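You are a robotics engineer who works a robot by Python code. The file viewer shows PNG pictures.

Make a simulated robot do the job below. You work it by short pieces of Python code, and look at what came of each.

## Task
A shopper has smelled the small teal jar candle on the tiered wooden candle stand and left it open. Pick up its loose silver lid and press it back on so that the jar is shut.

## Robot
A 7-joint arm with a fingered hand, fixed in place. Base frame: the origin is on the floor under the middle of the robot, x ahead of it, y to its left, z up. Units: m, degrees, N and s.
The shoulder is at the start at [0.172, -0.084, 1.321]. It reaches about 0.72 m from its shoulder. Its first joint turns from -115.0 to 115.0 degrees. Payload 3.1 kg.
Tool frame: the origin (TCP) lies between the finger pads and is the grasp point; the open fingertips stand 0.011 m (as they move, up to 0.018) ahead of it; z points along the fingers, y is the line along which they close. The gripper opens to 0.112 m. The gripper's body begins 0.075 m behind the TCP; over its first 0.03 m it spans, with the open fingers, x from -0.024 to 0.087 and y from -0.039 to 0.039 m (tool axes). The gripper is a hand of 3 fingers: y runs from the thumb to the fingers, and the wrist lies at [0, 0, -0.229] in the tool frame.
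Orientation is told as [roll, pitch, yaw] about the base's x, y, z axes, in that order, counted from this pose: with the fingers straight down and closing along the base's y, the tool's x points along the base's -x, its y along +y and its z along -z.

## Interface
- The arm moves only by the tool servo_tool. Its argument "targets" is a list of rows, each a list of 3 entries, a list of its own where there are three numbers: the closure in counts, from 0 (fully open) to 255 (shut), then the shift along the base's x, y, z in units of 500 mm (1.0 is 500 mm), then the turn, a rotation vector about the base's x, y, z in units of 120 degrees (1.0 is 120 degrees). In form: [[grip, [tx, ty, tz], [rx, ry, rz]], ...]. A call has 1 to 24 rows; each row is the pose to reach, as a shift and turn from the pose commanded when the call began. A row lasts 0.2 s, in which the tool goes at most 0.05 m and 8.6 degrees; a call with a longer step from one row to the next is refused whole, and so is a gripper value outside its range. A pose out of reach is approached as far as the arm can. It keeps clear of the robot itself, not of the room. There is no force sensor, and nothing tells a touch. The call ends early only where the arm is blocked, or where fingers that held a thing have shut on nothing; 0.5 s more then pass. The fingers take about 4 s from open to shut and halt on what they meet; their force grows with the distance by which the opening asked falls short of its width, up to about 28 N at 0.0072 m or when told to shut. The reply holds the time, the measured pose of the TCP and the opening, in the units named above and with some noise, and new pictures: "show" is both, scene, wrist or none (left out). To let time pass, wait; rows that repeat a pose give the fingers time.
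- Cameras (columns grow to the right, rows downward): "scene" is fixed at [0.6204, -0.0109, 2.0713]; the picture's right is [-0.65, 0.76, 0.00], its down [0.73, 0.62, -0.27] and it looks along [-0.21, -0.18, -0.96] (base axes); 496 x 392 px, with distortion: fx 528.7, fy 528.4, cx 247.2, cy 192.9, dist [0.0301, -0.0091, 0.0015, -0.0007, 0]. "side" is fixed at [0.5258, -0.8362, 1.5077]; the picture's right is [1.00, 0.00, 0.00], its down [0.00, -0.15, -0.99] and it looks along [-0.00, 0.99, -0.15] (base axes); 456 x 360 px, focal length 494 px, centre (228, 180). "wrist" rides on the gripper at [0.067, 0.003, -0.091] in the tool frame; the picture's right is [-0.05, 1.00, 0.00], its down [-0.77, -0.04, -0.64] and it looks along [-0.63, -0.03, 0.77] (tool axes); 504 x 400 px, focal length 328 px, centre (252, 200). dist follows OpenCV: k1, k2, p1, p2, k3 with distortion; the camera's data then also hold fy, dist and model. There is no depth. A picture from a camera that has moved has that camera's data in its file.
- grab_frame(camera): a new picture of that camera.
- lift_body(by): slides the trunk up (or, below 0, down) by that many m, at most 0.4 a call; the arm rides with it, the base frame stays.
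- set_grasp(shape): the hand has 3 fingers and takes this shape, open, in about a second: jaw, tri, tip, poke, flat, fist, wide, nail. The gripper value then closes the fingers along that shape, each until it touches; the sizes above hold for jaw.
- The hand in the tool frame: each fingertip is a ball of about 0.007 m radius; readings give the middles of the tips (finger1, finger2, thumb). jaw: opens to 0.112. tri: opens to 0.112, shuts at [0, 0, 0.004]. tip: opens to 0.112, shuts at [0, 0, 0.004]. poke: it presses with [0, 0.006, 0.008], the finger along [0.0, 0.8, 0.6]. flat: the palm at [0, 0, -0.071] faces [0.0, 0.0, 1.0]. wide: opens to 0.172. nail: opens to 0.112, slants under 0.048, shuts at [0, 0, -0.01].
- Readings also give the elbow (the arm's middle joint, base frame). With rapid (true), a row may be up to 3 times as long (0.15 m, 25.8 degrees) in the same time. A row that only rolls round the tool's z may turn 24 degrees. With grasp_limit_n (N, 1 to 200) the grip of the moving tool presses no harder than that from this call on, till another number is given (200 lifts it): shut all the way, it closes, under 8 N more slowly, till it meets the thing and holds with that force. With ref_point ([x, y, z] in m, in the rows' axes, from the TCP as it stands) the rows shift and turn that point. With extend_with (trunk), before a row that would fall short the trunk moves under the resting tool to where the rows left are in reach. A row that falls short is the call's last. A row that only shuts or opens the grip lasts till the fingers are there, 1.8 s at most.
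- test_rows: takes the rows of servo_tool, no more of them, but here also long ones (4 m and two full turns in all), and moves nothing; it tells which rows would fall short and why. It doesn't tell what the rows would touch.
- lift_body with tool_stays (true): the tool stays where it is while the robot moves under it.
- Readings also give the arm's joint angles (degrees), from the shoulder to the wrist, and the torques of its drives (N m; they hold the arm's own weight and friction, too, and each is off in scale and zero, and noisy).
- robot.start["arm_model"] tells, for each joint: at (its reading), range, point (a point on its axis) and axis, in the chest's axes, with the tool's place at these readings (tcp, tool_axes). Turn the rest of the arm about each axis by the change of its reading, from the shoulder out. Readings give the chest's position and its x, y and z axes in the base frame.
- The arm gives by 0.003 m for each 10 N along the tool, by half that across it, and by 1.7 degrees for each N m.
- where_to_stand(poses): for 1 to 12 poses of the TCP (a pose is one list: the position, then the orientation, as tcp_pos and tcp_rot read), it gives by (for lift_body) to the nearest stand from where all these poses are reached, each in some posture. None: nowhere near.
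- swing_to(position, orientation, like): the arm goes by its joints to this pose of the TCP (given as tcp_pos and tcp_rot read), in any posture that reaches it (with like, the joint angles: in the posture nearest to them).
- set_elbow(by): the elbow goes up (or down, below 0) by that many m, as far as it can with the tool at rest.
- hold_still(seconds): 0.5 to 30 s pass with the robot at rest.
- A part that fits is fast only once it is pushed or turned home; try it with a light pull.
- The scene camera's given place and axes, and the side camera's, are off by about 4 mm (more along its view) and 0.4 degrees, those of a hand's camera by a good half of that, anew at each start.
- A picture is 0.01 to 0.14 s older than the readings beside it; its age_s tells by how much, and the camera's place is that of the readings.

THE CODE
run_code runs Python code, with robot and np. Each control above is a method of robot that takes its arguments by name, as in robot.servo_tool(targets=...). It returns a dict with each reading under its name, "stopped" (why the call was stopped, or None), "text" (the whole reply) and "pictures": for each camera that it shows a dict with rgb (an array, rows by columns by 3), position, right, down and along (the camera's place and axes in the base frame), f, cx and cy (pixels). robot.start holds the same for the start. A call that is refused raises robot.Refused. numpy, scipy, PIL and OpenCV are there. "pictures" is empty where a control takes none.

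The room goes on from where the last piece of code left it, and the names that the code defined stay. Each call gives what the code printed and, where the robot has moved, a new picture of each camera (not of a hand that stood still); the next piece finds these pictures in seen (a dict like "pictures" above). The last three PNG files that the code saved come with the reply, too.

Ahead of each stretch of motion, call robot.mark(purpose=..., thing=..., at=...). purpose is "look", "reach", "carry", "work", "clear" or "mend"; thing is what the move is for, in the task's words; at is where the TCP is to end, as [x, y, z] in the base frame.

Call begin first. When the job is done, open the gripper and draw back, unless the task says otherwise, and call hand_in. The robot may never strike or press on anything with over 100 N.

Request:
begin()

```text
The code runs in /workdir/runs/start0.
time: 0.0
tcp_pos: [0.4118, -0.0585, 1.4615]
tcp_rot: [0.0, 0.0, -0.1]
width: 0.112
shape: jaw
fingertips: [[0.0103, 0.0615, 0.0053], [-0.0098, 0.0625, 0.0054], [0.0005, -0.0629, 0.0039]]
joint angles: [37.0, -43.2, 1.4, 67.0, 0.0, 111.6, -83.8]
joint torques: [-0.06, -0.22, -3.88, -2.68, 0.03, 0.02, 0.01]
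elbow: [0.2129, -0.081, 1.5784]
trunk travel left (down, up): [-0.918, 0.072]
chest position: [0.0013, -0.0004, 1.3412]
chest axes: [[1.0, -0.0002, -0.001], [0.0002, 1.0, -0.0002], [0.001, 0.0002, 1.0]]
at 0 s; pictures: scene, wrist, side
```

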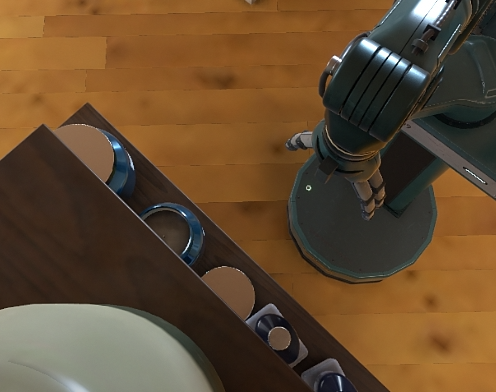

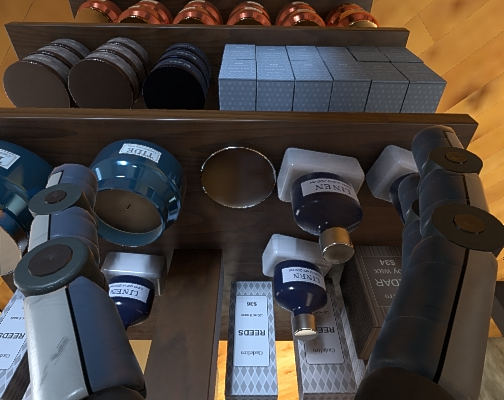

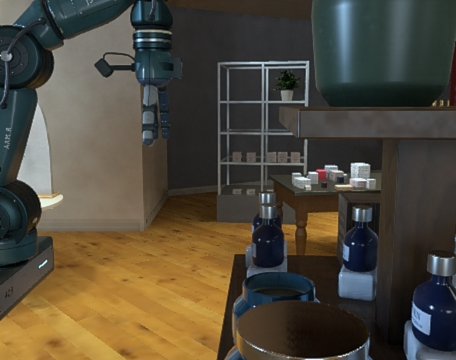

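```python
import numpy as np, cv2
from PIL import Image
print(robot.start.keys())
for k,v in robot.start.items():
    if k not in('pictures',): print(k, v)
for c,p in robot.start['pictures'].items():
    print(c,{k:(v if k!='rgb' else v.shape) for k,v in p.items()})
    Image.fromarray(p['rgb']).resize((p['rgb'].shape[1]*3,p['rgb'].shape[0]*3),Image.LANCZOS).save(f'{c}0.png')
```

```text
dict_keys(['stopped', 'text', 'time', 'tcp_pos', 'tcp_rot', 'width', 'shape', 'fingertips', 'joint angles', 'joint torques', 'elbow', 'trunk travel left (down, up)', 'chest position', 'chest axes', 'pictures', 'arm_model'])
stopped None
text time: 0.0
tcp_pos: [0.4118, -0.0585, 1.4615]
tcp_rot: [0.0, 0.0, -0.1]
width: 0.112
shape: jaw
fingertips: [[0.0103, 0.0615, 0.0053], [-0.0098, 0.0625, 0.0054], [0.0005, -0.0629, 0.0039]]
joint angles: [37.0, -43.2, 1.4, 67.0, 0.0, 111.6, -83.8]
joint torques: [-0.06, -0.22, -3.88, -2.68, 0.03, 0.02, 0.01]
elbow: [0.2129, -0.081, 1.5784]
trunk travel left (down, up): [-0.918, 0.072]
chest position: [0.0013, -0.0004, 1.3412]
chest axes: [[1.0, -0.0002, -0.001], [0.0002, 1.0, -0.0002], [0.001, 0.0002, 1.0]]
time 0.0
tcp_pos [0.4118, -0.0585, 1.4615]
tcp_rot [0.0, 0.0, -0.1]
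width 0.112
shape jaw
fingertips [[0.0103, 0.0615, 0.0053], [-0.0098, 0.0625, 0.0054], [0.0005, -0.0629, 0.0039]]
joint angles [37.0, -43.2, 1.4, 67.0, 0.0, 111.6, -83.8]
joint torques [-0.06, -0.22, -3.88, -2.68, 0.03, 0.02, 0.01]
elbow [0.2129, -0.081, 1.5784]
trunk travel left (down, up) [-0.918, 0.072]
chest position [0.0013, -0.0004, 1.3412]
chest axes [[1.0, -0.0002, -0.001], [0.0002, 1.0, -0.0002], [0.001, 0.0002, 1.0]]
arm_model {'at': [37.01, -43.19, 1.44, 66.98, 0.0, 111.57, -83.78], 'range': [[-112.0, 112.0], [-135.0, 135.0], [-18.0, 155.0], [2.0, 147.0], [-164.0, 164.0], [-115.0, 115.0], [-172.0, 172.0]], 'point': [[0.0588, -0.0003, -0.0998], [0.1705, -0.0846, -0.0197], [0.1705, -0.0846, 0.0003], [0.2093, -0.0804, 0.2349], [0.2643, -0.0745, 0.2928], [0.407, -0.059, 0.3497], [0.4071, -0.059, 0.2797]], 'axis': [[0.001, 0.0002, -1.0], [0.001, 0.0002, -1.0], [-0.1078, 0.9942, 0.0001], [-0.1078, 0.9942, 0.0001], [0.9241, 0.1001, 0.3687], [-0.1078, 0.9942, 0.0001], [0.0012, 0.0002, -1.0]], 'slides': [False, False, False, False, False, False, False], 'tcp': [0.4073, -0.0589, 0.121], 'tool_axes': [[-1.0, 0.0006, -0.0012], [0.0006, 1.0, 0.0002], [0.0012, 0.0002, -1.0]]}
scene {'position': array([ 0.6204, -0.0109,  2.0713]), 'right': array([-0.646 ,  0.7633,  0.    ]), 'down': array([ 0.734 ,  0.6212, -0.2744]), 'along': array([-0.2095, -0.1773, -0.9616]), 'f': 528.7, 'cx': 247.2, 'cy': 192.9, 'fy': 528.4, 'dist': array([ 0.0301, -0.0091,  0.0015, -0.0007,  0.    ]), 'model': 'radial', 'age_s': 0.076, 'rgb': (392, 496, 3)}
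wrist {'position': array([ 0.342 , -0.0548,  1.5512]), 'right': array([ 4.740e-02,  9.989e-01, -9.000e-04]), 'down': array([ 0.7715, -0.0361,  0.6351]), 'along': array([ 0.6343, -0.0308, -0.7724]), 'f': 328.4, 'cx': 252.0, 'cy': 200.0, 'age_s': 0.029, 'rgb': (400, 504, 3)}
side {'position': array([ 0.5258, -0.8362,  1.5077]), 'right': array([1.    , 0.0014, 0.    ]), 'down': array([ 2.000e-04, -1.503e-01, -9.886e-01]), 'along': array([-0.0014,  0.9886, -0.1503]), 'f': 494.5, 'cx': 228.0, 'cy': 180.0, 'age_s': 0.075, 'rgb': (360, 456, 3)}
at 0 s; pictures: scene0.png, wrist0.png, side0.png
```

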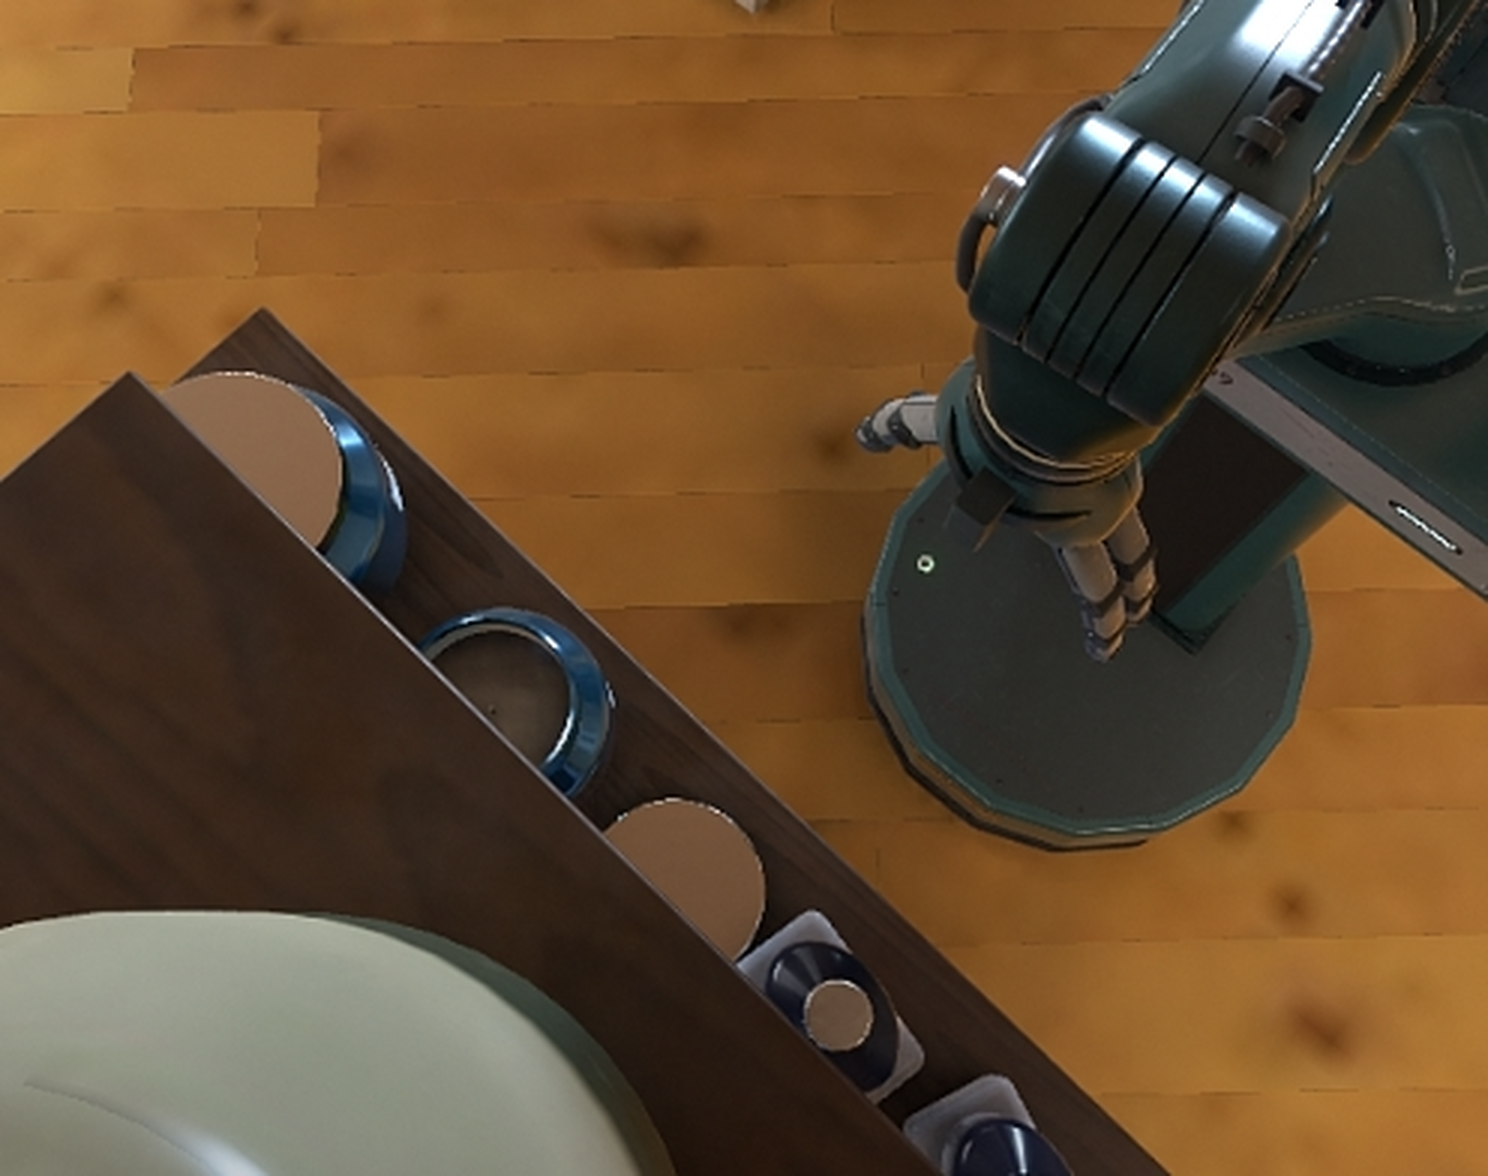

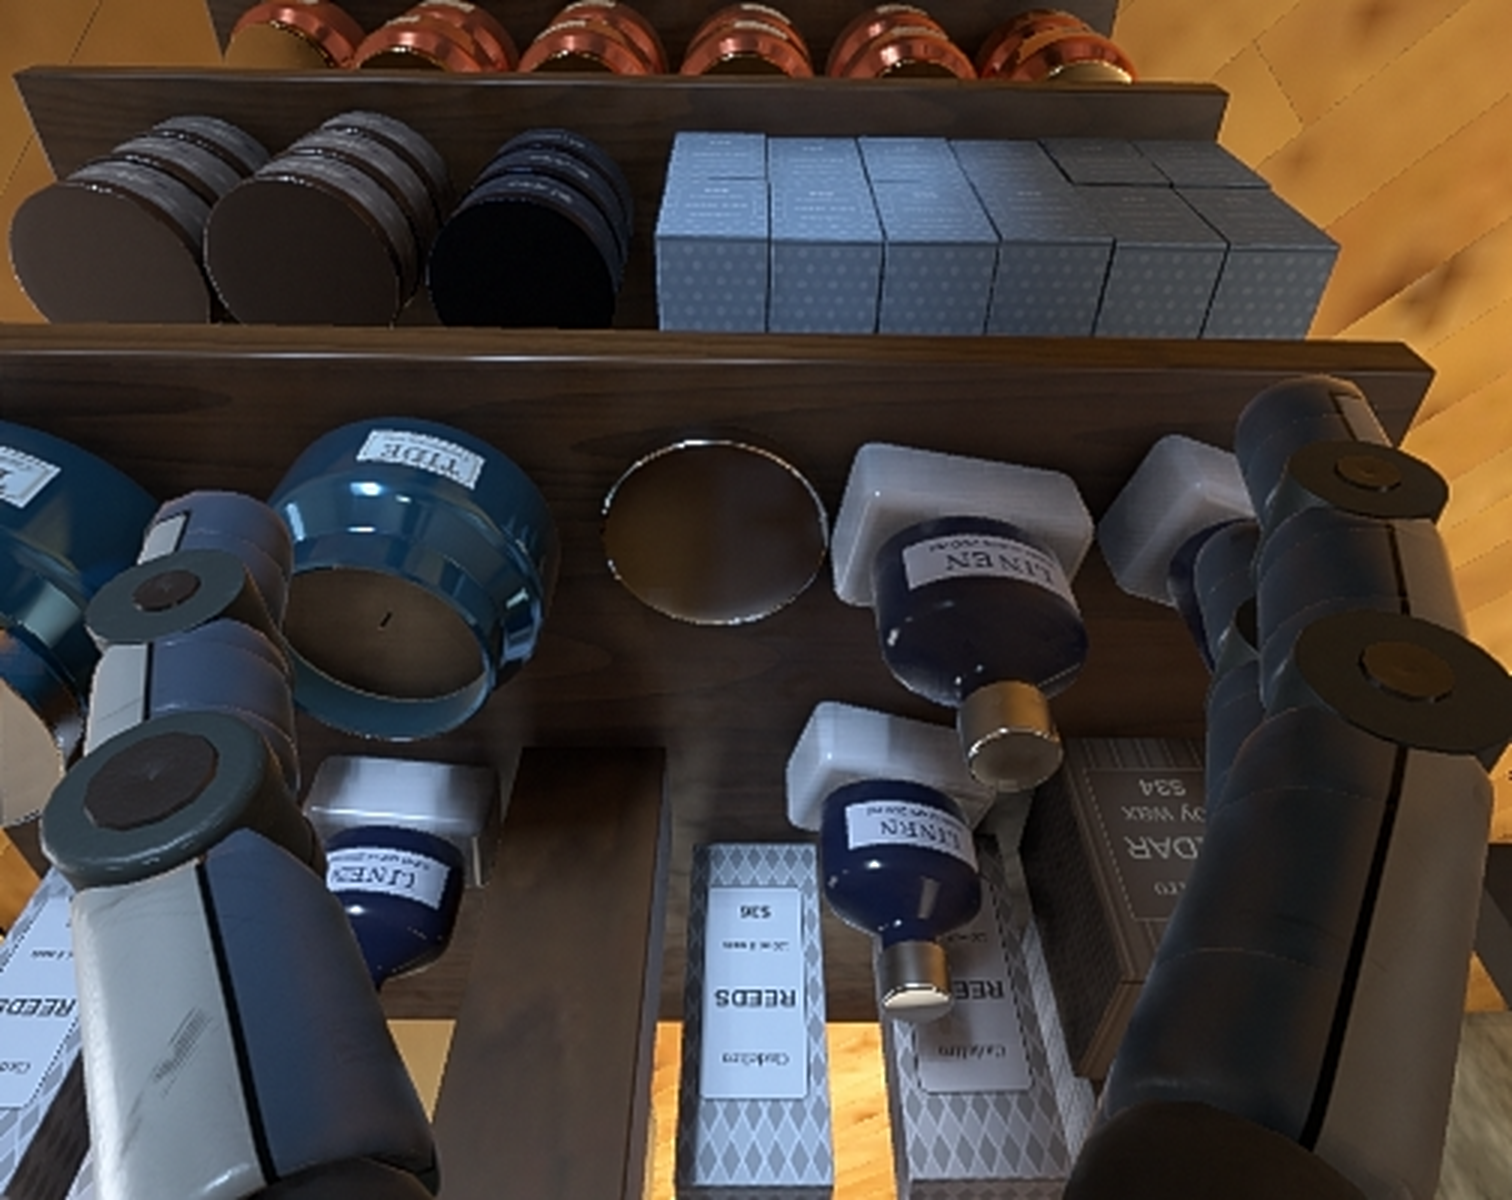

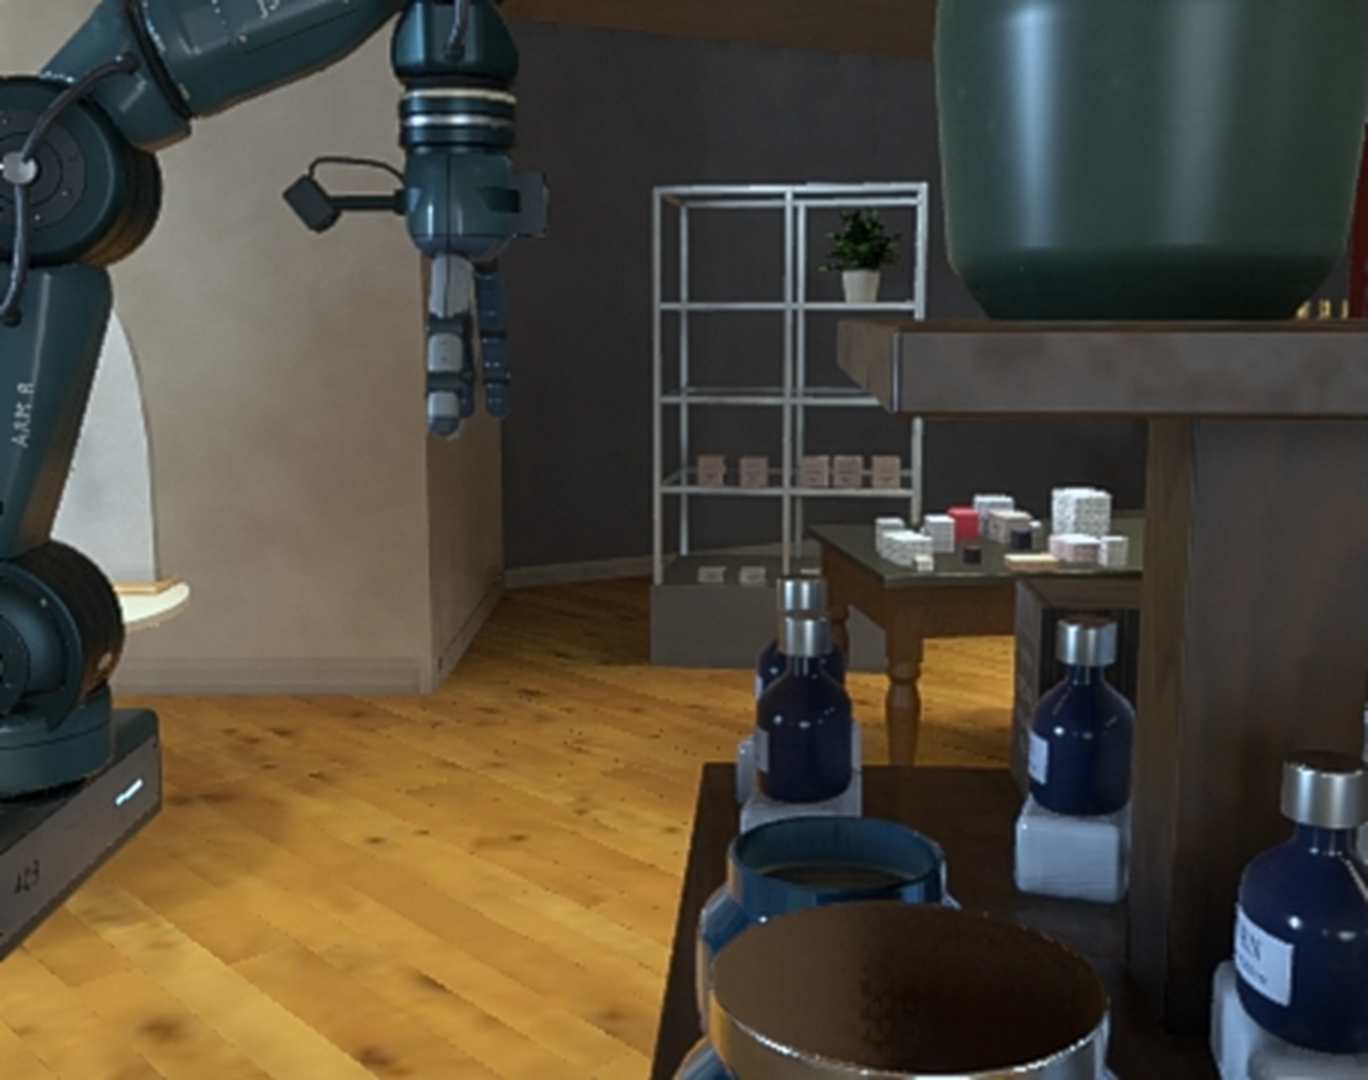

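```python
def avg(cam,n=8):
    ims=[];P=None
    for i in range(n):
        r=robot.grab_frame(camera=cam)
        P=r['pictures'][cam]; ims.append(P['rgb'].astype(float))
    P=dict(P); P['rgb']=np.clip(np.mean(ims,0),0,255).astype(np.uint8); return P
S0=avg('scene');W0=avg('wrist');D0=avg('side')
def ray(P,u,v):
    if 'dist' in P and P.get('dist') is not None:
        K=np.array([[P['f'],0,P['cx']],[0,P.get('fy',P['f']),P['cy']],[0,0,1]])
        x,y=cv2.undistortPoints(np.array([[[u,v]]],float),K,np.array(P['dist'],float))[0,0]
    else: x=(u-P['cx'])/P['f']; y=(v-P['cy'])/P['f']
    d=x*np.array(P['right'])+y*np.array(P['down'])+np.array(P['along'])
    return np.array(P['position']),d/np.linalg.norm(d)
def proj(P,X):
    X=np.atleast_2d(X)-P['position']
    c=np.stack([X@P['right'],X@P['down'],X@P['along']],1)
    x=c[:,0]/c[:,2];y=c[:,1]/c[:,2]
    if P.get('dist') is not None:
        k1,k2,p1,p2,k3=P['dist'];r2=x*x+y*y;q=1+k1*r2+k2*r2**2+k3*r2**3
        x,y=x*q+2*p1*x*y+p2*(r2+2*x*x),y*q+p1*(r2+2*y*y)+2*p2*x*y
    return np.stack([P['cx']+P['f']*x,P['cy']+P.get('fy',P['f'])*y],1)
def tri(*rs):
    A=np.zeros((3,3));b=np.zeros(3)
    for o,d in rs:
        M=np.eye(3)-np.outer(d,d);A+=M;b+=M@o
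    X=np.linalg.solve(A,b)
    return X,[np.linalg.norm(np.cross(X-o,d)) for o,d in rs]
def onz(P,u,v,z):
    o,d=ray(P,u,v);return o+d*(z-o[2])/d[2]
def crop(P,box,s,name,gamma=1.0,curves=(),grid=True):
    x0,y0,x1,y1=box
    im=P['rgb'][y0:y1,x0:x1].astype(float)
    im=(255*(im/255)**gamma).astype(np.uint8)
    im=cv2.resize(im,None,fx=s,fy=s,interpolation=cv2.INTER_CUBIC)
    im=np.ascontiguousarray(im)
    if grid:
        for x in range((x0+9)//10*10,x1,10):
            X=int((x-x0+.5)*s);cv2.line(im,(X,0),(X,8),(255,255,0),1);cv2.putText(im,str(x),(X-12,20),0,0.4,(255,255,0),1)
        for y in range((y0+9)//10*10,y1,10):
            Y=int((y-y0+.5)*s);cv2.line(im,(0,Y),(8,Y),(255,255,0),1);cv2.putText(im,str(y),(10,Y+4),0,0.4,(255,255,0),1)
    for cv_,col in curves:
        for p in proj(P,cv_):
            cv2.circle(im,(int(round((p[0]-x0+.5)*s-.5)),int(round((p[1]-y0+.5)*s-.5))),1,col,-1)
    Image.fromarray(im).save(name)
crop(W0,(70,110,300,270),6,'a.png',0.65)
crop(S0,(120,180,290,340),7,'b.png',0.7)
crop(D0,(205,180,385,360),6,'c.png',0.7)
print(W0['position'],W0['along'],W0['right'])
```

```text
[ 0.342  -0.0548  1.5512] [ 0.6343 -0.0308 -0.7724] [ 4.740e-02  9.989e-01 -9.000e-04]
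at 0 s; pictures: a.png, b.png, c.png
```

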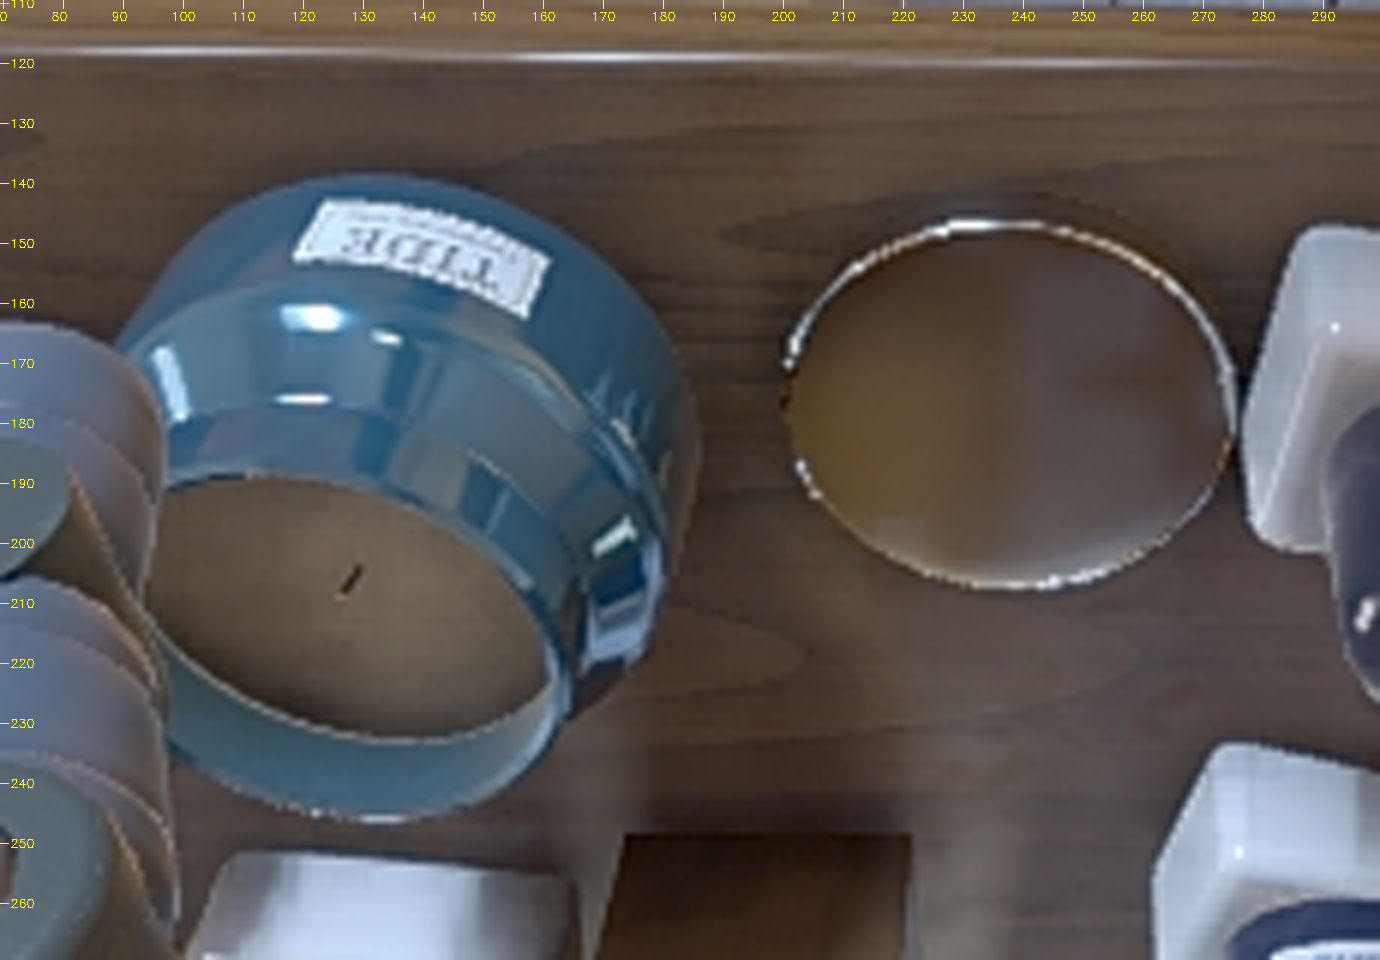

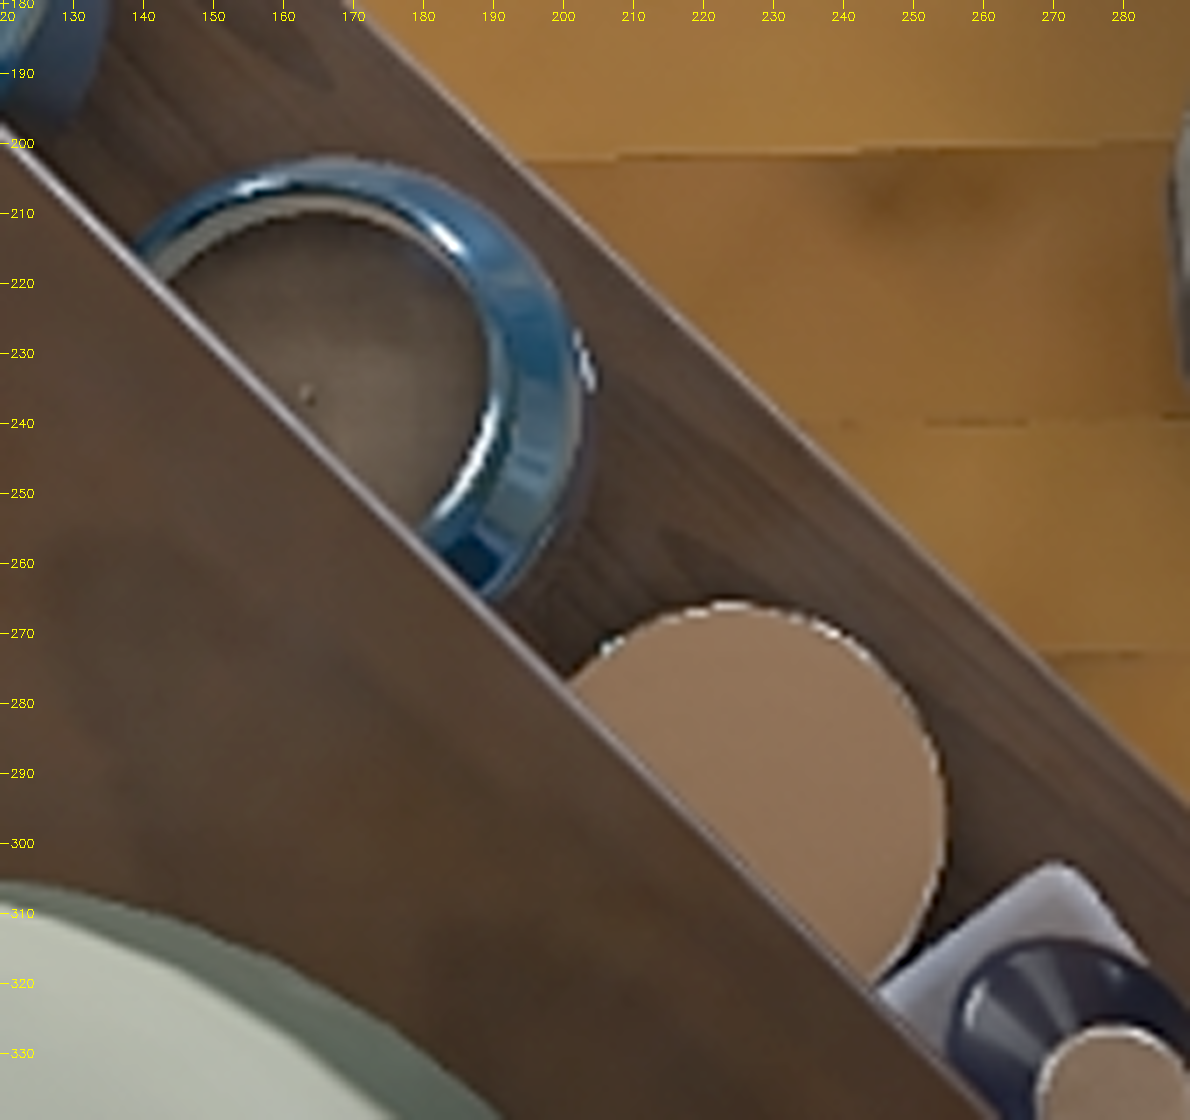

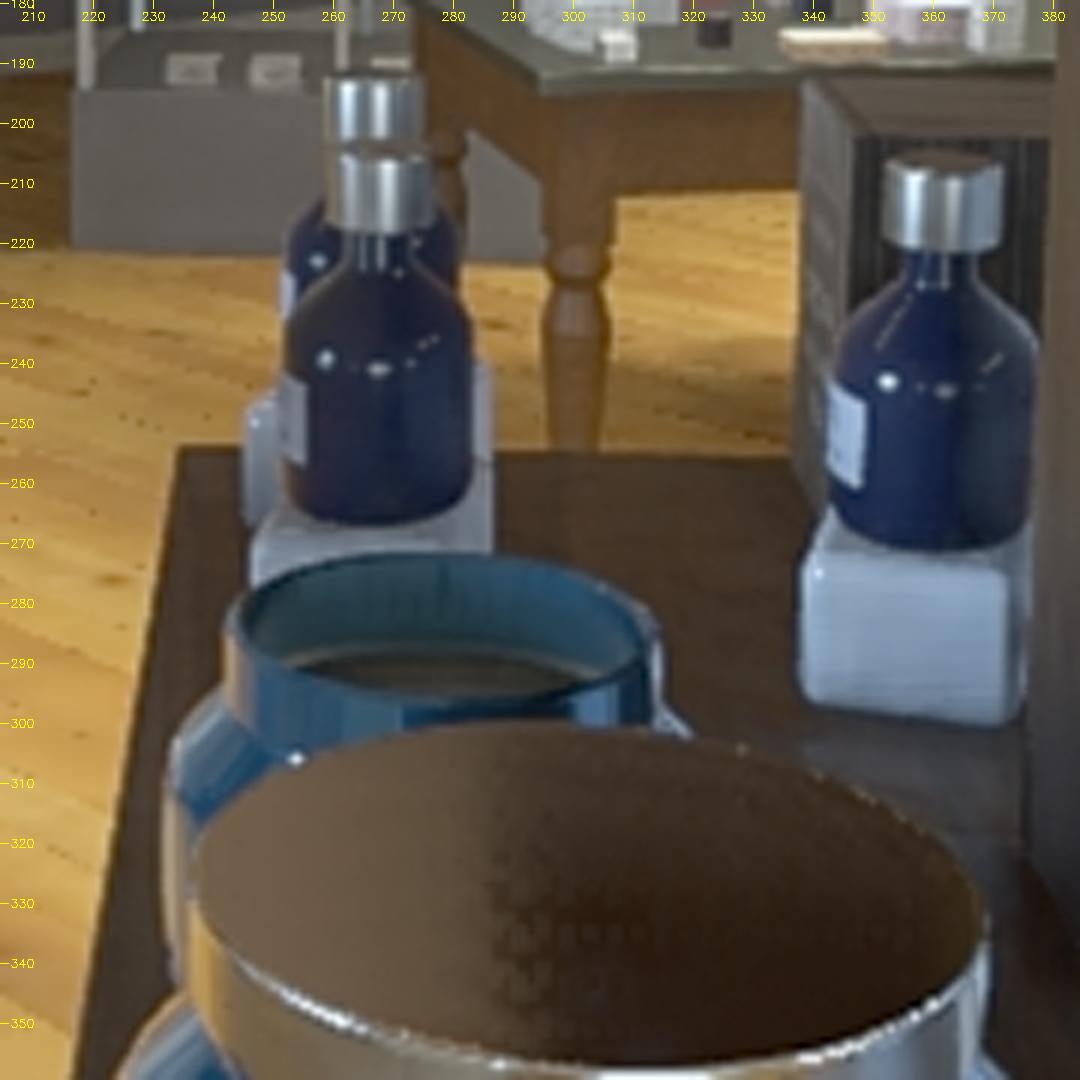

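```python
from scipy.optimize import least_squares
def un(pts,x0,y0,s): return [(x0+X/s-.5,y0+Y/s-.5) for X,Y in pts]
def circ(c,r,n=90): 
    t=np.linspace(0,2*np.pi,n,endpoint=False);return np.array(c)+r*np.stack([np.cos(t),np.sin(t),0*t],1)
def fitc(obs,x0,fixz=None):
    def res(p):
        out=[]
        z=p[2] if fixz is None else fixz
        for P,pts in obs:
            q=proj(P,circ([p[0],p[1],z],p[3],2000))
            for u,v in pts:
                X=onz(P,u,v,z);sg=np.sign(np.hypot(X[0]-p[0],X[1]-p[1])-p[3])
                out.append(sg*np.min(np.hypot(q[:,0]-u,q[:,1]-v)))
        return out
    s=least_squares(res,x0,diff_step=1e-4,x_scale=0.01);return s.x,np.round(s.fun,1)
lw=un([(985,224),(860,268),(795,345),(785,402),(802,470),(815,493),(940,573),(1060,582),(1140,558),(1210,495),(1234,420),(1215,335),(1160,272),(1090,236)],70,110,6)
ls=un([(605,650),(660,619),(730,605),(825,627),(865,655),(920,720),(946,820),(930,905),(880,980)],120,180,7)
print('lid',fitc([(W0,lw),(S0,ls)],[0.58,-0.08,1.22,0.04]))
jw=un([(250,470),(340,474),(430,505),(520,580),(565,680),(540,750),(470,805),(380,821),(290,810),(200,770)],70,110,6)
jd=un([(226,630),(300,568),(440,551),(580,572),(660,635),(580,690),(440,706),(300,688)],205,180,6)
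js=un([(150,265),(230,212),(320,194),(410,218),(480,285),(507,370),(490,455),(440,520)],120,180,7)
print('jar',fitc([(W0,jw),(S0,js),(D0,jd)],[0.58,-0.2,1.28,0.04]))
print('jar ws',fitc([(W0,jw),(S0,js)],[0.58,-0.2,1.28,0.04]))
print('jar wd',fitc([(W0,jw),(D0,jd)],[0.58,-0.2,1.28,0.04]))
print('jar sd',fitc([(S0,js),(D0,jd)],[0.58,-0.2,1.28,0.04]))
print('wick',tri(ray(W0,127,208),ray(S0,163.3,235.3)))
print('cap',tri(ray(W0,1015/3-.5,757/3-.5),ray(S0,838/3-.5,1015/3-.5),ray(D0,267.5,203.5)))
print('top shelf corner',tri(ray(S0,131/3-.5,373/3-.5),ray(D0,896/3-.5,331/3-.5)))
print('tier far corner',tri(ray(W0,1434/3-.5,372/3-.5),ray(D0,234,254)))
```

```text
lid (array([ 0.5874663 , -0.0852193 ,  1.20930374,  0.0478991 ]), array([-0.3, -0.6, -0.2, -0.3, -0.3, -0.1, -0.8, -0.4,  0.2,  0.4,  0.2,
        0.2,  0.2,  0. ,  1.2,  1. ,  0.7,  0.1, -0.4, -0.4, -0.3, -0.1,
        0.2]))
jar (array([ 0.58798699, -0.21427389,  1.27626227,  0.04664653]), array([-2.3, -1. , -0.3, -0.7, -0.3, -0.8, -0.1, -0.1, -0.2, -1.2, -2.2,
       -0.8,  1. ,  2.3,  2.8,  2.5,  0.8, -1.7, -1.2, -1. ,  0. ,  0.8,
        2.5,  0.6,  0.5,  0.9]))
jar ws (array([ 0.58292075, -0.21060236,  1.28247512,  0.0443726 ]), array([-0.9,  0.2,  0.8,  0.3,  0.7, -0.1,  0.4,  0.3,  0.2, -0.7,  0.2,
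       -0.2,  0.2,  0.4,  0.3,  0.2, -0.7, -1.9]))
jar wd (array([ 0.58981123, -0.21443516,  1.27535243,  0.0460524 ]), array([-0.9,  0.1,  0.6, -0.1, -0.1, -0.9, -0.3, -0.2, -0.2, -1. ,  0.3,
        0.2,  0.8,  1.2,  1.6, -0.3, -0. ,  0.8]))
jar sd (array([ 0.58809288, -0.21347426,  1.27575914,  0.04768236]), array([-2.2, -0.9,  0.7,  1.8,  2.1,  1.5, -0.4, -2.9, -1.9, -1.1, -0.1,
        0.6,  1.7,  0.1,  0.1,  0.4]))
wick (array([ 0.58143734, -0.21240152,  1.26570763]), [np.float64(0.0020622686637202267), np.float64(0.002062268663720425)])
cap (array([0.58993514, 0.0166589 , 1.33573033]), [np.float64(0.0013478336061547083), np.float64(0.0032407323072508863), np.float64(0.004093927585434195)])
top shelf corner (array([ 0.58931994, -0.35003757,  1.50279731]), [np.float64(0.004046669284045556), np.float64(0.004046669284045399)])
tier far corner (array([0.53685886, 0.2099203 , 1.18432957]), [np.float64(0.0007280621592291005), np.float64(0.0007280621592288688)])
at 0 s; pictures: none, as the robot has not moved
```

```python
from scipy.spatial.transform import Rotation as Ro
R0=np.diag([-1.,1,-1])
def Rof(rot): return Ro.from_euler('xyz',rot,degrees=True).as_matrix()@R0
def rotof(R): return Ro.from_matrix(R@R0.T).as_euler('xyz',degrees=True)
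rs=[robot.grab_frame(camera='side') for i in range(10)]
print(rs[0].keys())
print(rs[0]['text'])
st=robot.start
p=np.array(st['tcp_pos']);R=Rof(st['tcp_rot'])
tips=np.array([[0.01,0.0625,0.005],[-0.01,0.0625,0.005],[0,-0.0635,0.0035]])@R.T+p
ax=np.array([[0,0,-z] for z in np.arange(0,0.24,0.01)]+[[0,0,-0.229]])@R.T+p
cur=[(tips,(255,0,0)),(ax,(0,255,0))]
crop(D0,(80,0,330,170),6,'a.png',0.7,cur)
crop(S0,(270,10,450,230),6,'b.png',0.7,cur)
crop(W0,(0,100,504,300),3,'c.png',0.7,cur)
print(proj(D0,tips),proj(S0,tips),proj(W0,tips))
```

```text
dict_keys(['stopped', 'text', 'taken', 'pictures'])
taken
[[155.63051628 135.36087276]
 [167.42071713 135.36299817]
 [149.62769552 139.65105489]] [[374.49987043 207.6254388 ]
 [364.45700383 220.02447699]
 [287.68799235 149.28942652]] [[437.25548782 151.79982321]
 [420.45136254 198.34169012]
 [ 75.00348681 191.66871713]]
at 0 s; pictures: a.png, b.png, c.png
```

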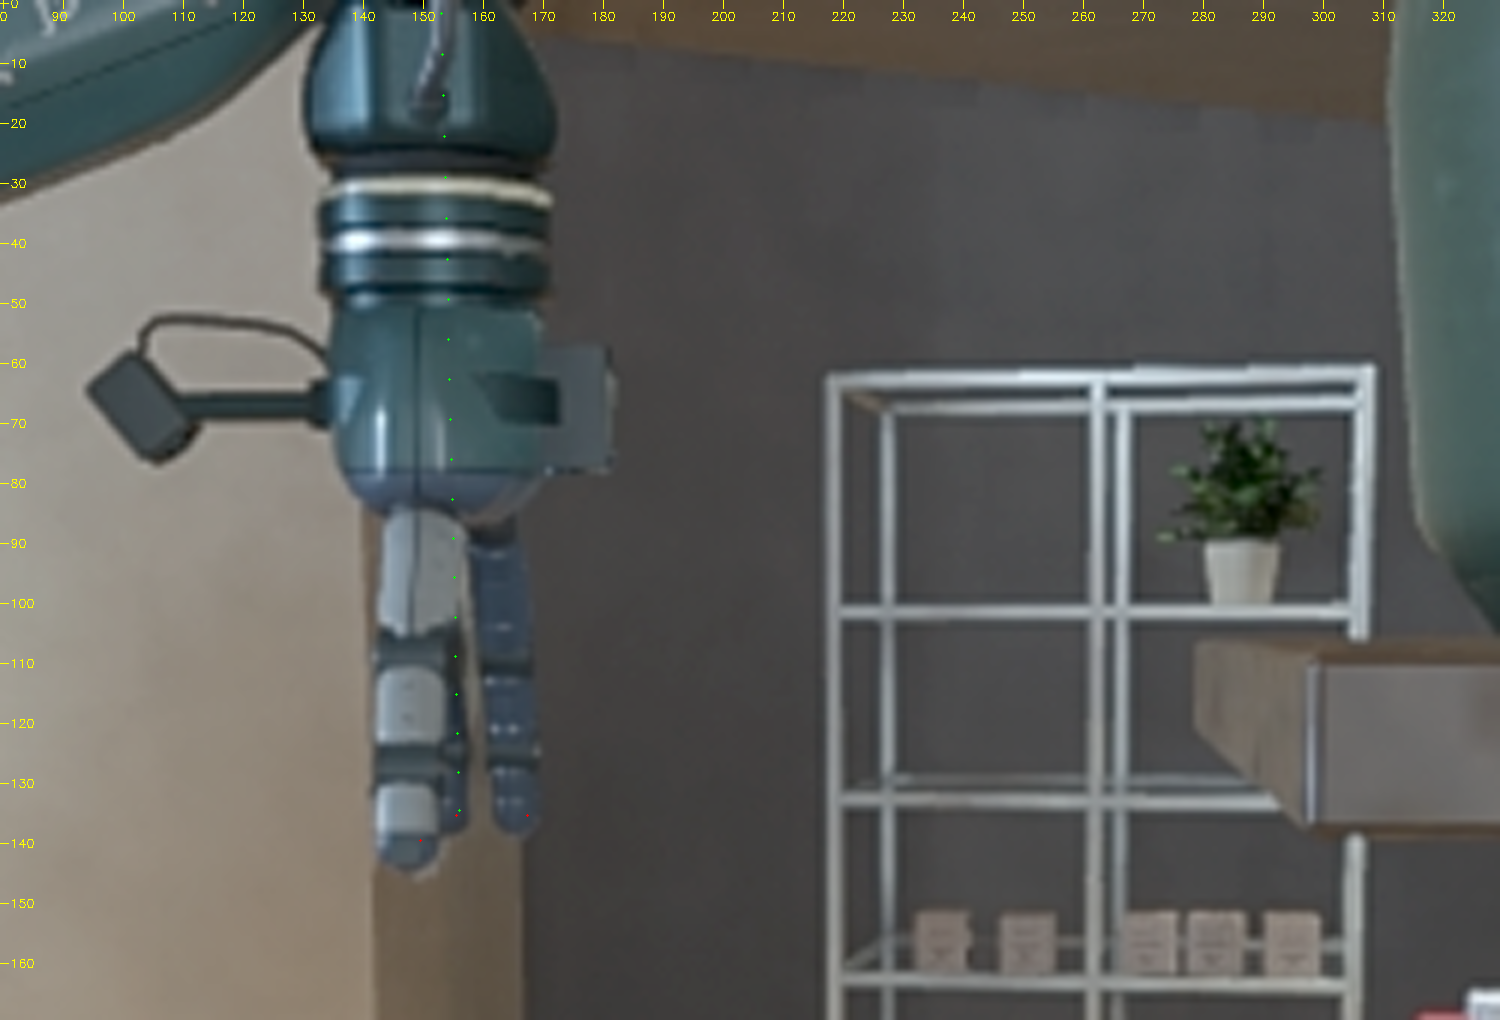

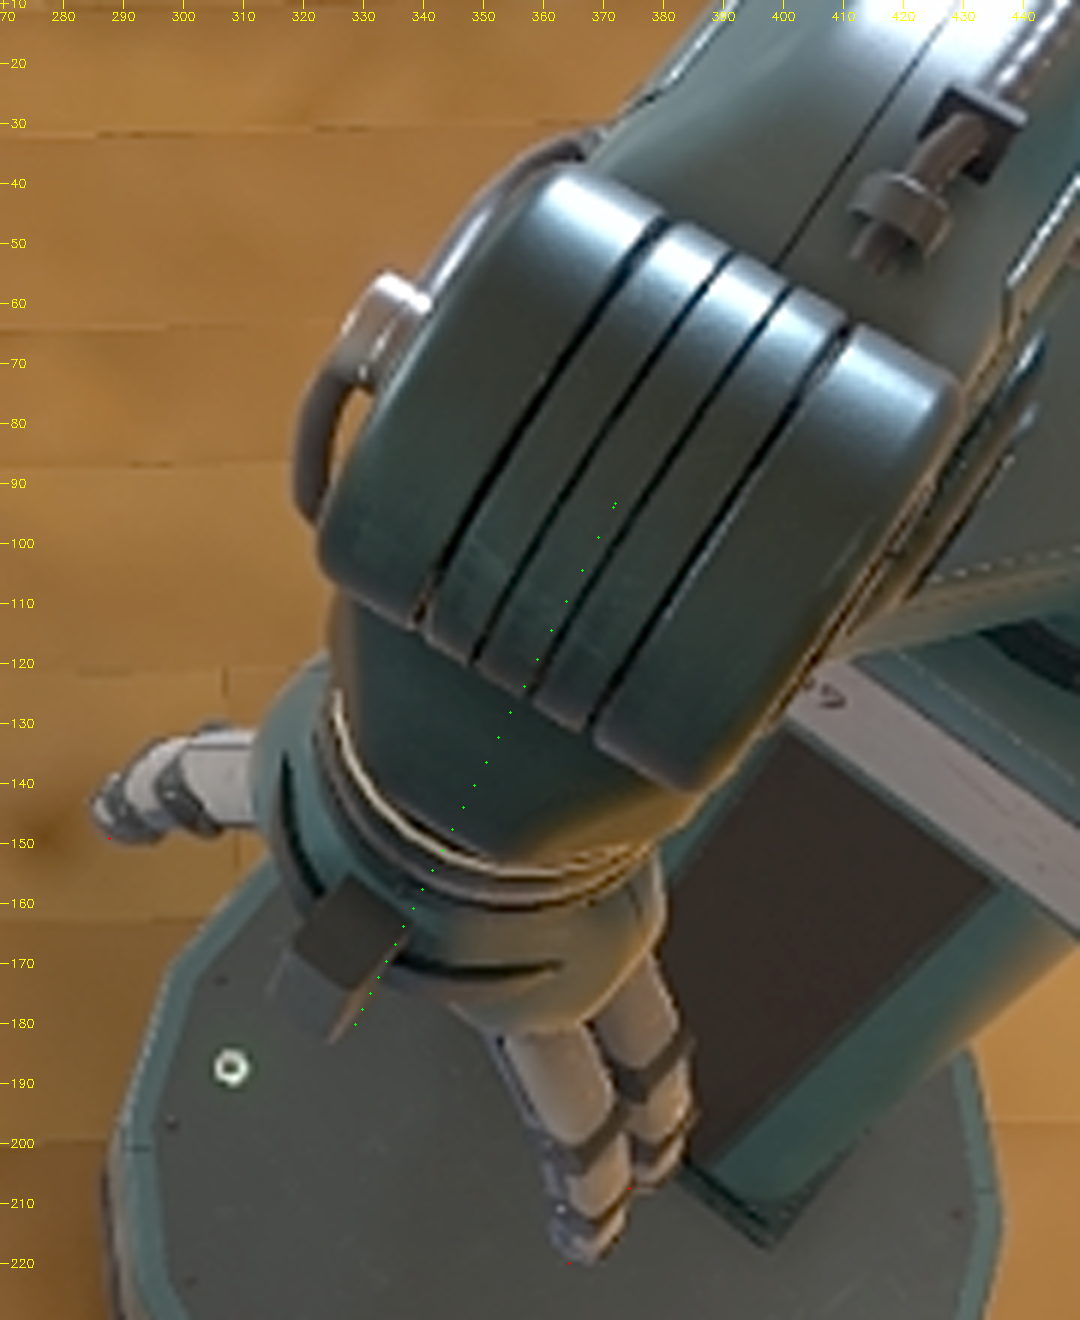

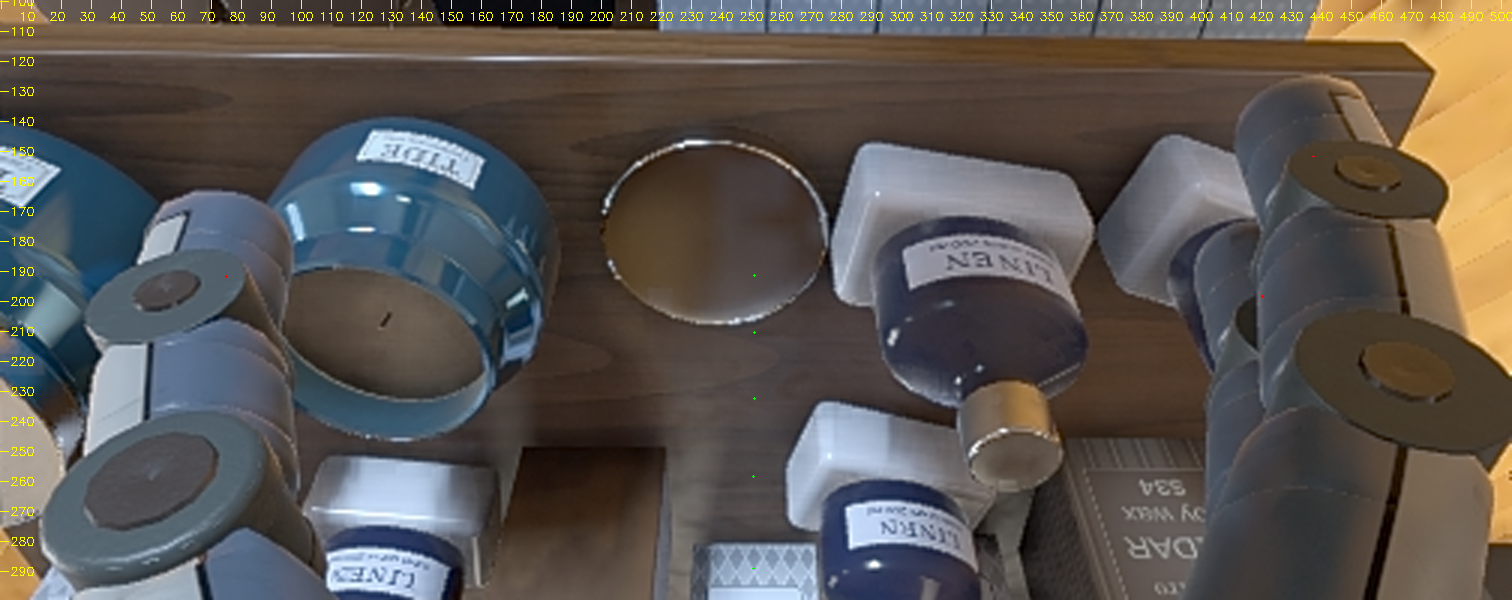

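```python
def adj(P,d):
    Q=dict(P);M=np.stack([P['right'],P['down'],P['along']],1)
    U,_,Vt=np.linalg.svd(M);M=U@Vt
    M2=M@Ro.from_rotvec(d[3:]).as_matrix()
    Q['position']=P['position']+M@d[:3];Q['right'],Q['down'],Q['along']=M2.T
    Q['cx']=P['cx']-.5;Q['cy']=P['cy']-.5
    return Q
def circres(P,pts,c,r):
    out=[]
    for u,v in pts:
        X=onz(P,u,v,c[2]);a=np.arctan2(X[1]-c[1],X[0]-c[0])
        q=proj(P,np.array([[c[0]+r*np.cos(a+e),c[1]+r*np.sin(a+e),c[2]] for e in(0,1e-3)]))
        t=q[1]-q[0];t/=np.linalg.norm(t)
        out.append(t[0]*(v-q[0,1])-t[1]*(u-q[0,0]))
    return np.array(out)
def lineres(P,pts,A,B):
    q=proj(P,np.array([A+(B-A)*s for s in np.linspace(-.05,1.05,23)]));out=[]
    for u,v in pts:
        i=min(np.argmin(np.hypot(q[:,0]-u,q[:,1]-v)),21);t=q[i+1]-q[i];t/=np.linalg.norm(t)
        out.append(t[0]*(v-q[i,1])-t[1]*(u-q[i,0]))
    return np.array(out)
def t3(*a): return [(x/3-.5,y/3-.5) for x,y in a]
V={'scene':np.zeros(6),'side':np.zeros(6),'wrist':np.zeros(6),
 'lid':np.array([.587,-.085,1.205,.047]),'jar':np.array([.588,-.214,1.276,.046]),
 'cap':np.array([.59,.017,1.336]),'tier':np.array([.537,.21,.53,-.42,1.188]),'top':np.array([.59,-.35,.60,.1,1.503]),'wickz':np.array([1.265])}
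OBS=[]
def add(cam,P,fn,sig): OBS.append((cam,P,fn,sig))
add('side',D0,lambda Q,V:(proj(Q,tips)-np.array([(153.3,134.4),(165.2,134.5),(147.2,139.7)])).ravel(),0.6)
add('scene',S0,lambda Q,V:(proj(Q,tips)-np.array([(377.5,202.5),(367,214.3),(289.9,144.3)])).ravel(),1.0)
add('wrist',W0,lambda Q,V:circres(Q,lw,V['lid'][:3],V['lid'][3]-0.0004),0.5)
add('scene',S0,lambda Q,V:circres(Q,ls,V['lid'][:3],V['lid'][3]-0.0004),0.5)
add('wrist',W0,lambda Q,V:circres(Q,jw,V['jar'][:3],V['jar'][3]),0.7)
add('scene',S0,lambda Q,V:circres(Q,js[:6],V['jar'][:3],V['jar'][3]),0.8)
add('side',D0,lambda Q,V:circres(Q,jd,V['jar'][:3],V['jar'][3]),0.7)
for cam,P,uv in(('wrist',W0,t3((1015,757))),('scene',S0,t3((838,1015))),('side',D0,[(267.5,203.8)])):
    add(cam,P,lambda Q,V,uv=uv:(proj(Q,V['cap'])-uv).ravel(),0.6)
for cam,P,uv in(('wrist',W0,[(127,208)]),('scene',S0,[(163.3,235.3)])):
    add(cam,P,lambda Q,V,uv=uv:(proj(Q,np.r_[V['jar'][:2],V['wickz']])-uv).ravel(),0.8)
EA=lambda t:np.array([t[0],t[1],t[4]]);EB=lambda t:np.array([t[2],t[3],t[4]])
add('wrist',W0,lambda Q,V:(proj(Q,EA(V['tier']))-t3((1434,372))).ravel(),0.8)
add('side',D0,lambda Q,V:(proj(Q,EA(V['tier']))-[(234,253.8)]).ravel(),0.8)
add('scene',S0,lambda Q,V:(proj(Q,EB(V['tier']))-t3((262,307))).ravel(),0.8)
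add('wrist',W0,lambda Q,V:lineres(Q,[(80,118),(170,119),(270,120.3)],EA(V['tier']),EB(V['tier'])),0.8)
add('scene',S0,lambda Q,V:lineres(Q,un([(520,160),(820,445),(1180,795)],120,180,7),EA(V['tier']),EB(V['tier'])),0.8)
add('side',D0,lambda Q,V:lineres(Q,un([(140,665),(75,1060)],205,180,6),EA(V['tier']),EB(V['tier'])),0.8)
add('scene',S0,lambda Q,V:(proj(Q,EA(V['top']))-t3((131,372))).ravel(),0.8)
add('side',D0,lambda Q,V:(proj(Q,EA(V['top']))-[(297.5,109.8)]).ravel(),0.8)
add('side',D0,lambda Q,V:(proj(Q,EB(V['top']))-[(278.7,106.5)]).ravel(),0.8)
add('scene',S0,lambda Q,V:lineres(Q,un([(5,125),(565,682),(990,1115)],120,180,7),EA(V['top']),EB(V['top'])),0.8)
PRI={'scene':[.003,.003,.006,.005,.005,.005],'side':[.003,.003,.006,.005,.005,.005],'wrist':[.0015,.0015,.003,.003,.003,.003]}
def solve(verbose=True):
    global V
    ks=list(V);sz=np.cumsum([0]+[len(V[k]) for k in ks])
    unp=lambda x:{k:x[sz[i]:sz[i+1]] for i,k in enumerate(ks)}
    def res(x,sp=False):
        v=unp(x);o=[np.ravel(fn(adj(P,v[cam]),v))/sig for cam,P,fn,sig in OBS]
        o+=[v[k]/np.array(PRI[k]) for k in PRI]
        return o if sp else np.concatenate(o)
    s=least_squares(res,np.concatenate([V[k] for k in ks]),x_scale=0.003,loss='soft_l1',f_scale=2)
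    V=unp(s.x);sd=unp(np.sqrt(np.diag(np.linalg.pinv(s.jac.T@s.jac))))
    if verbose:
        for k in ks: print(k,np.round(V[k],4),'+-',np.round(sd[k],4))
        print([round(float(np.sqrt(np.mean(r**2))),1) for r in res(s.x,True)])
np.set_printoptions(suppress=True,linewidth=150)
solve()
S,W,D=adj(S0,V['scene']),adj(W0,V['wrist']),adj(D0,V['side'])
crop(W,(190,125,380,275),7,'a.png',0.6)
crop(S,(200,255,360,392),8,'b.png',0.6)
```

```text
scene [-0.0019  0.0025 -0.0059 -0.0046 -0.0042  0.001 ] +- [0.0023 0.0023 0.0041 0.0033 0.0032 0.0029]
side [ 0.0003 -0.0018  0.0104 -0.0024  0.0008  0.0052] +- [0.0019 0.0018 0.0057 0.0022 0.0025 0.0038]
wrist [-0.0001  0.0011  0.0009 -0.0015  0.0001  0.0009] +- [0.0011 0.0012 0.0018 0.0027 0.0025 0.0023]
lid [ 0.5976 -0.0854  1.1994  0.0498] +- [0.0016 0.0012 0.0025 0.0005]
jar [ 0.591  -0.2131  1.2767  0.0453] +- [0.0015 0.0016 0.0017 0.0004]
cap [0.5949 0.0185 1.3332] +- [0.0014 0.0012 0.0016]
tier [ 0.5384  0.2098  0.4931 -0.5099  1.1853] +- [0.0016 0.0028 0.0017 0.0039 0.0025]
top [ 0.5923 -0.3517  0.6196  0.0864  1.5013] +- [0.0015 0.0025 0.0044 0.0545 0.0012]
wickz [1.2593] +- [0.0024]
[0.5, 0.5, 0.5, 0.5, 0.6, 1.2, 1.0, 0.5, 0.5, 0.8, 1.0, 1.4, 0.2, 0.2, 0.3, 0.2, 0.6, 0.3, 0.3, 0.3, 0.0, 0.9, 0.8, 0.9, 0.4]
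at 0 s; pictures: a.png, b.png
```

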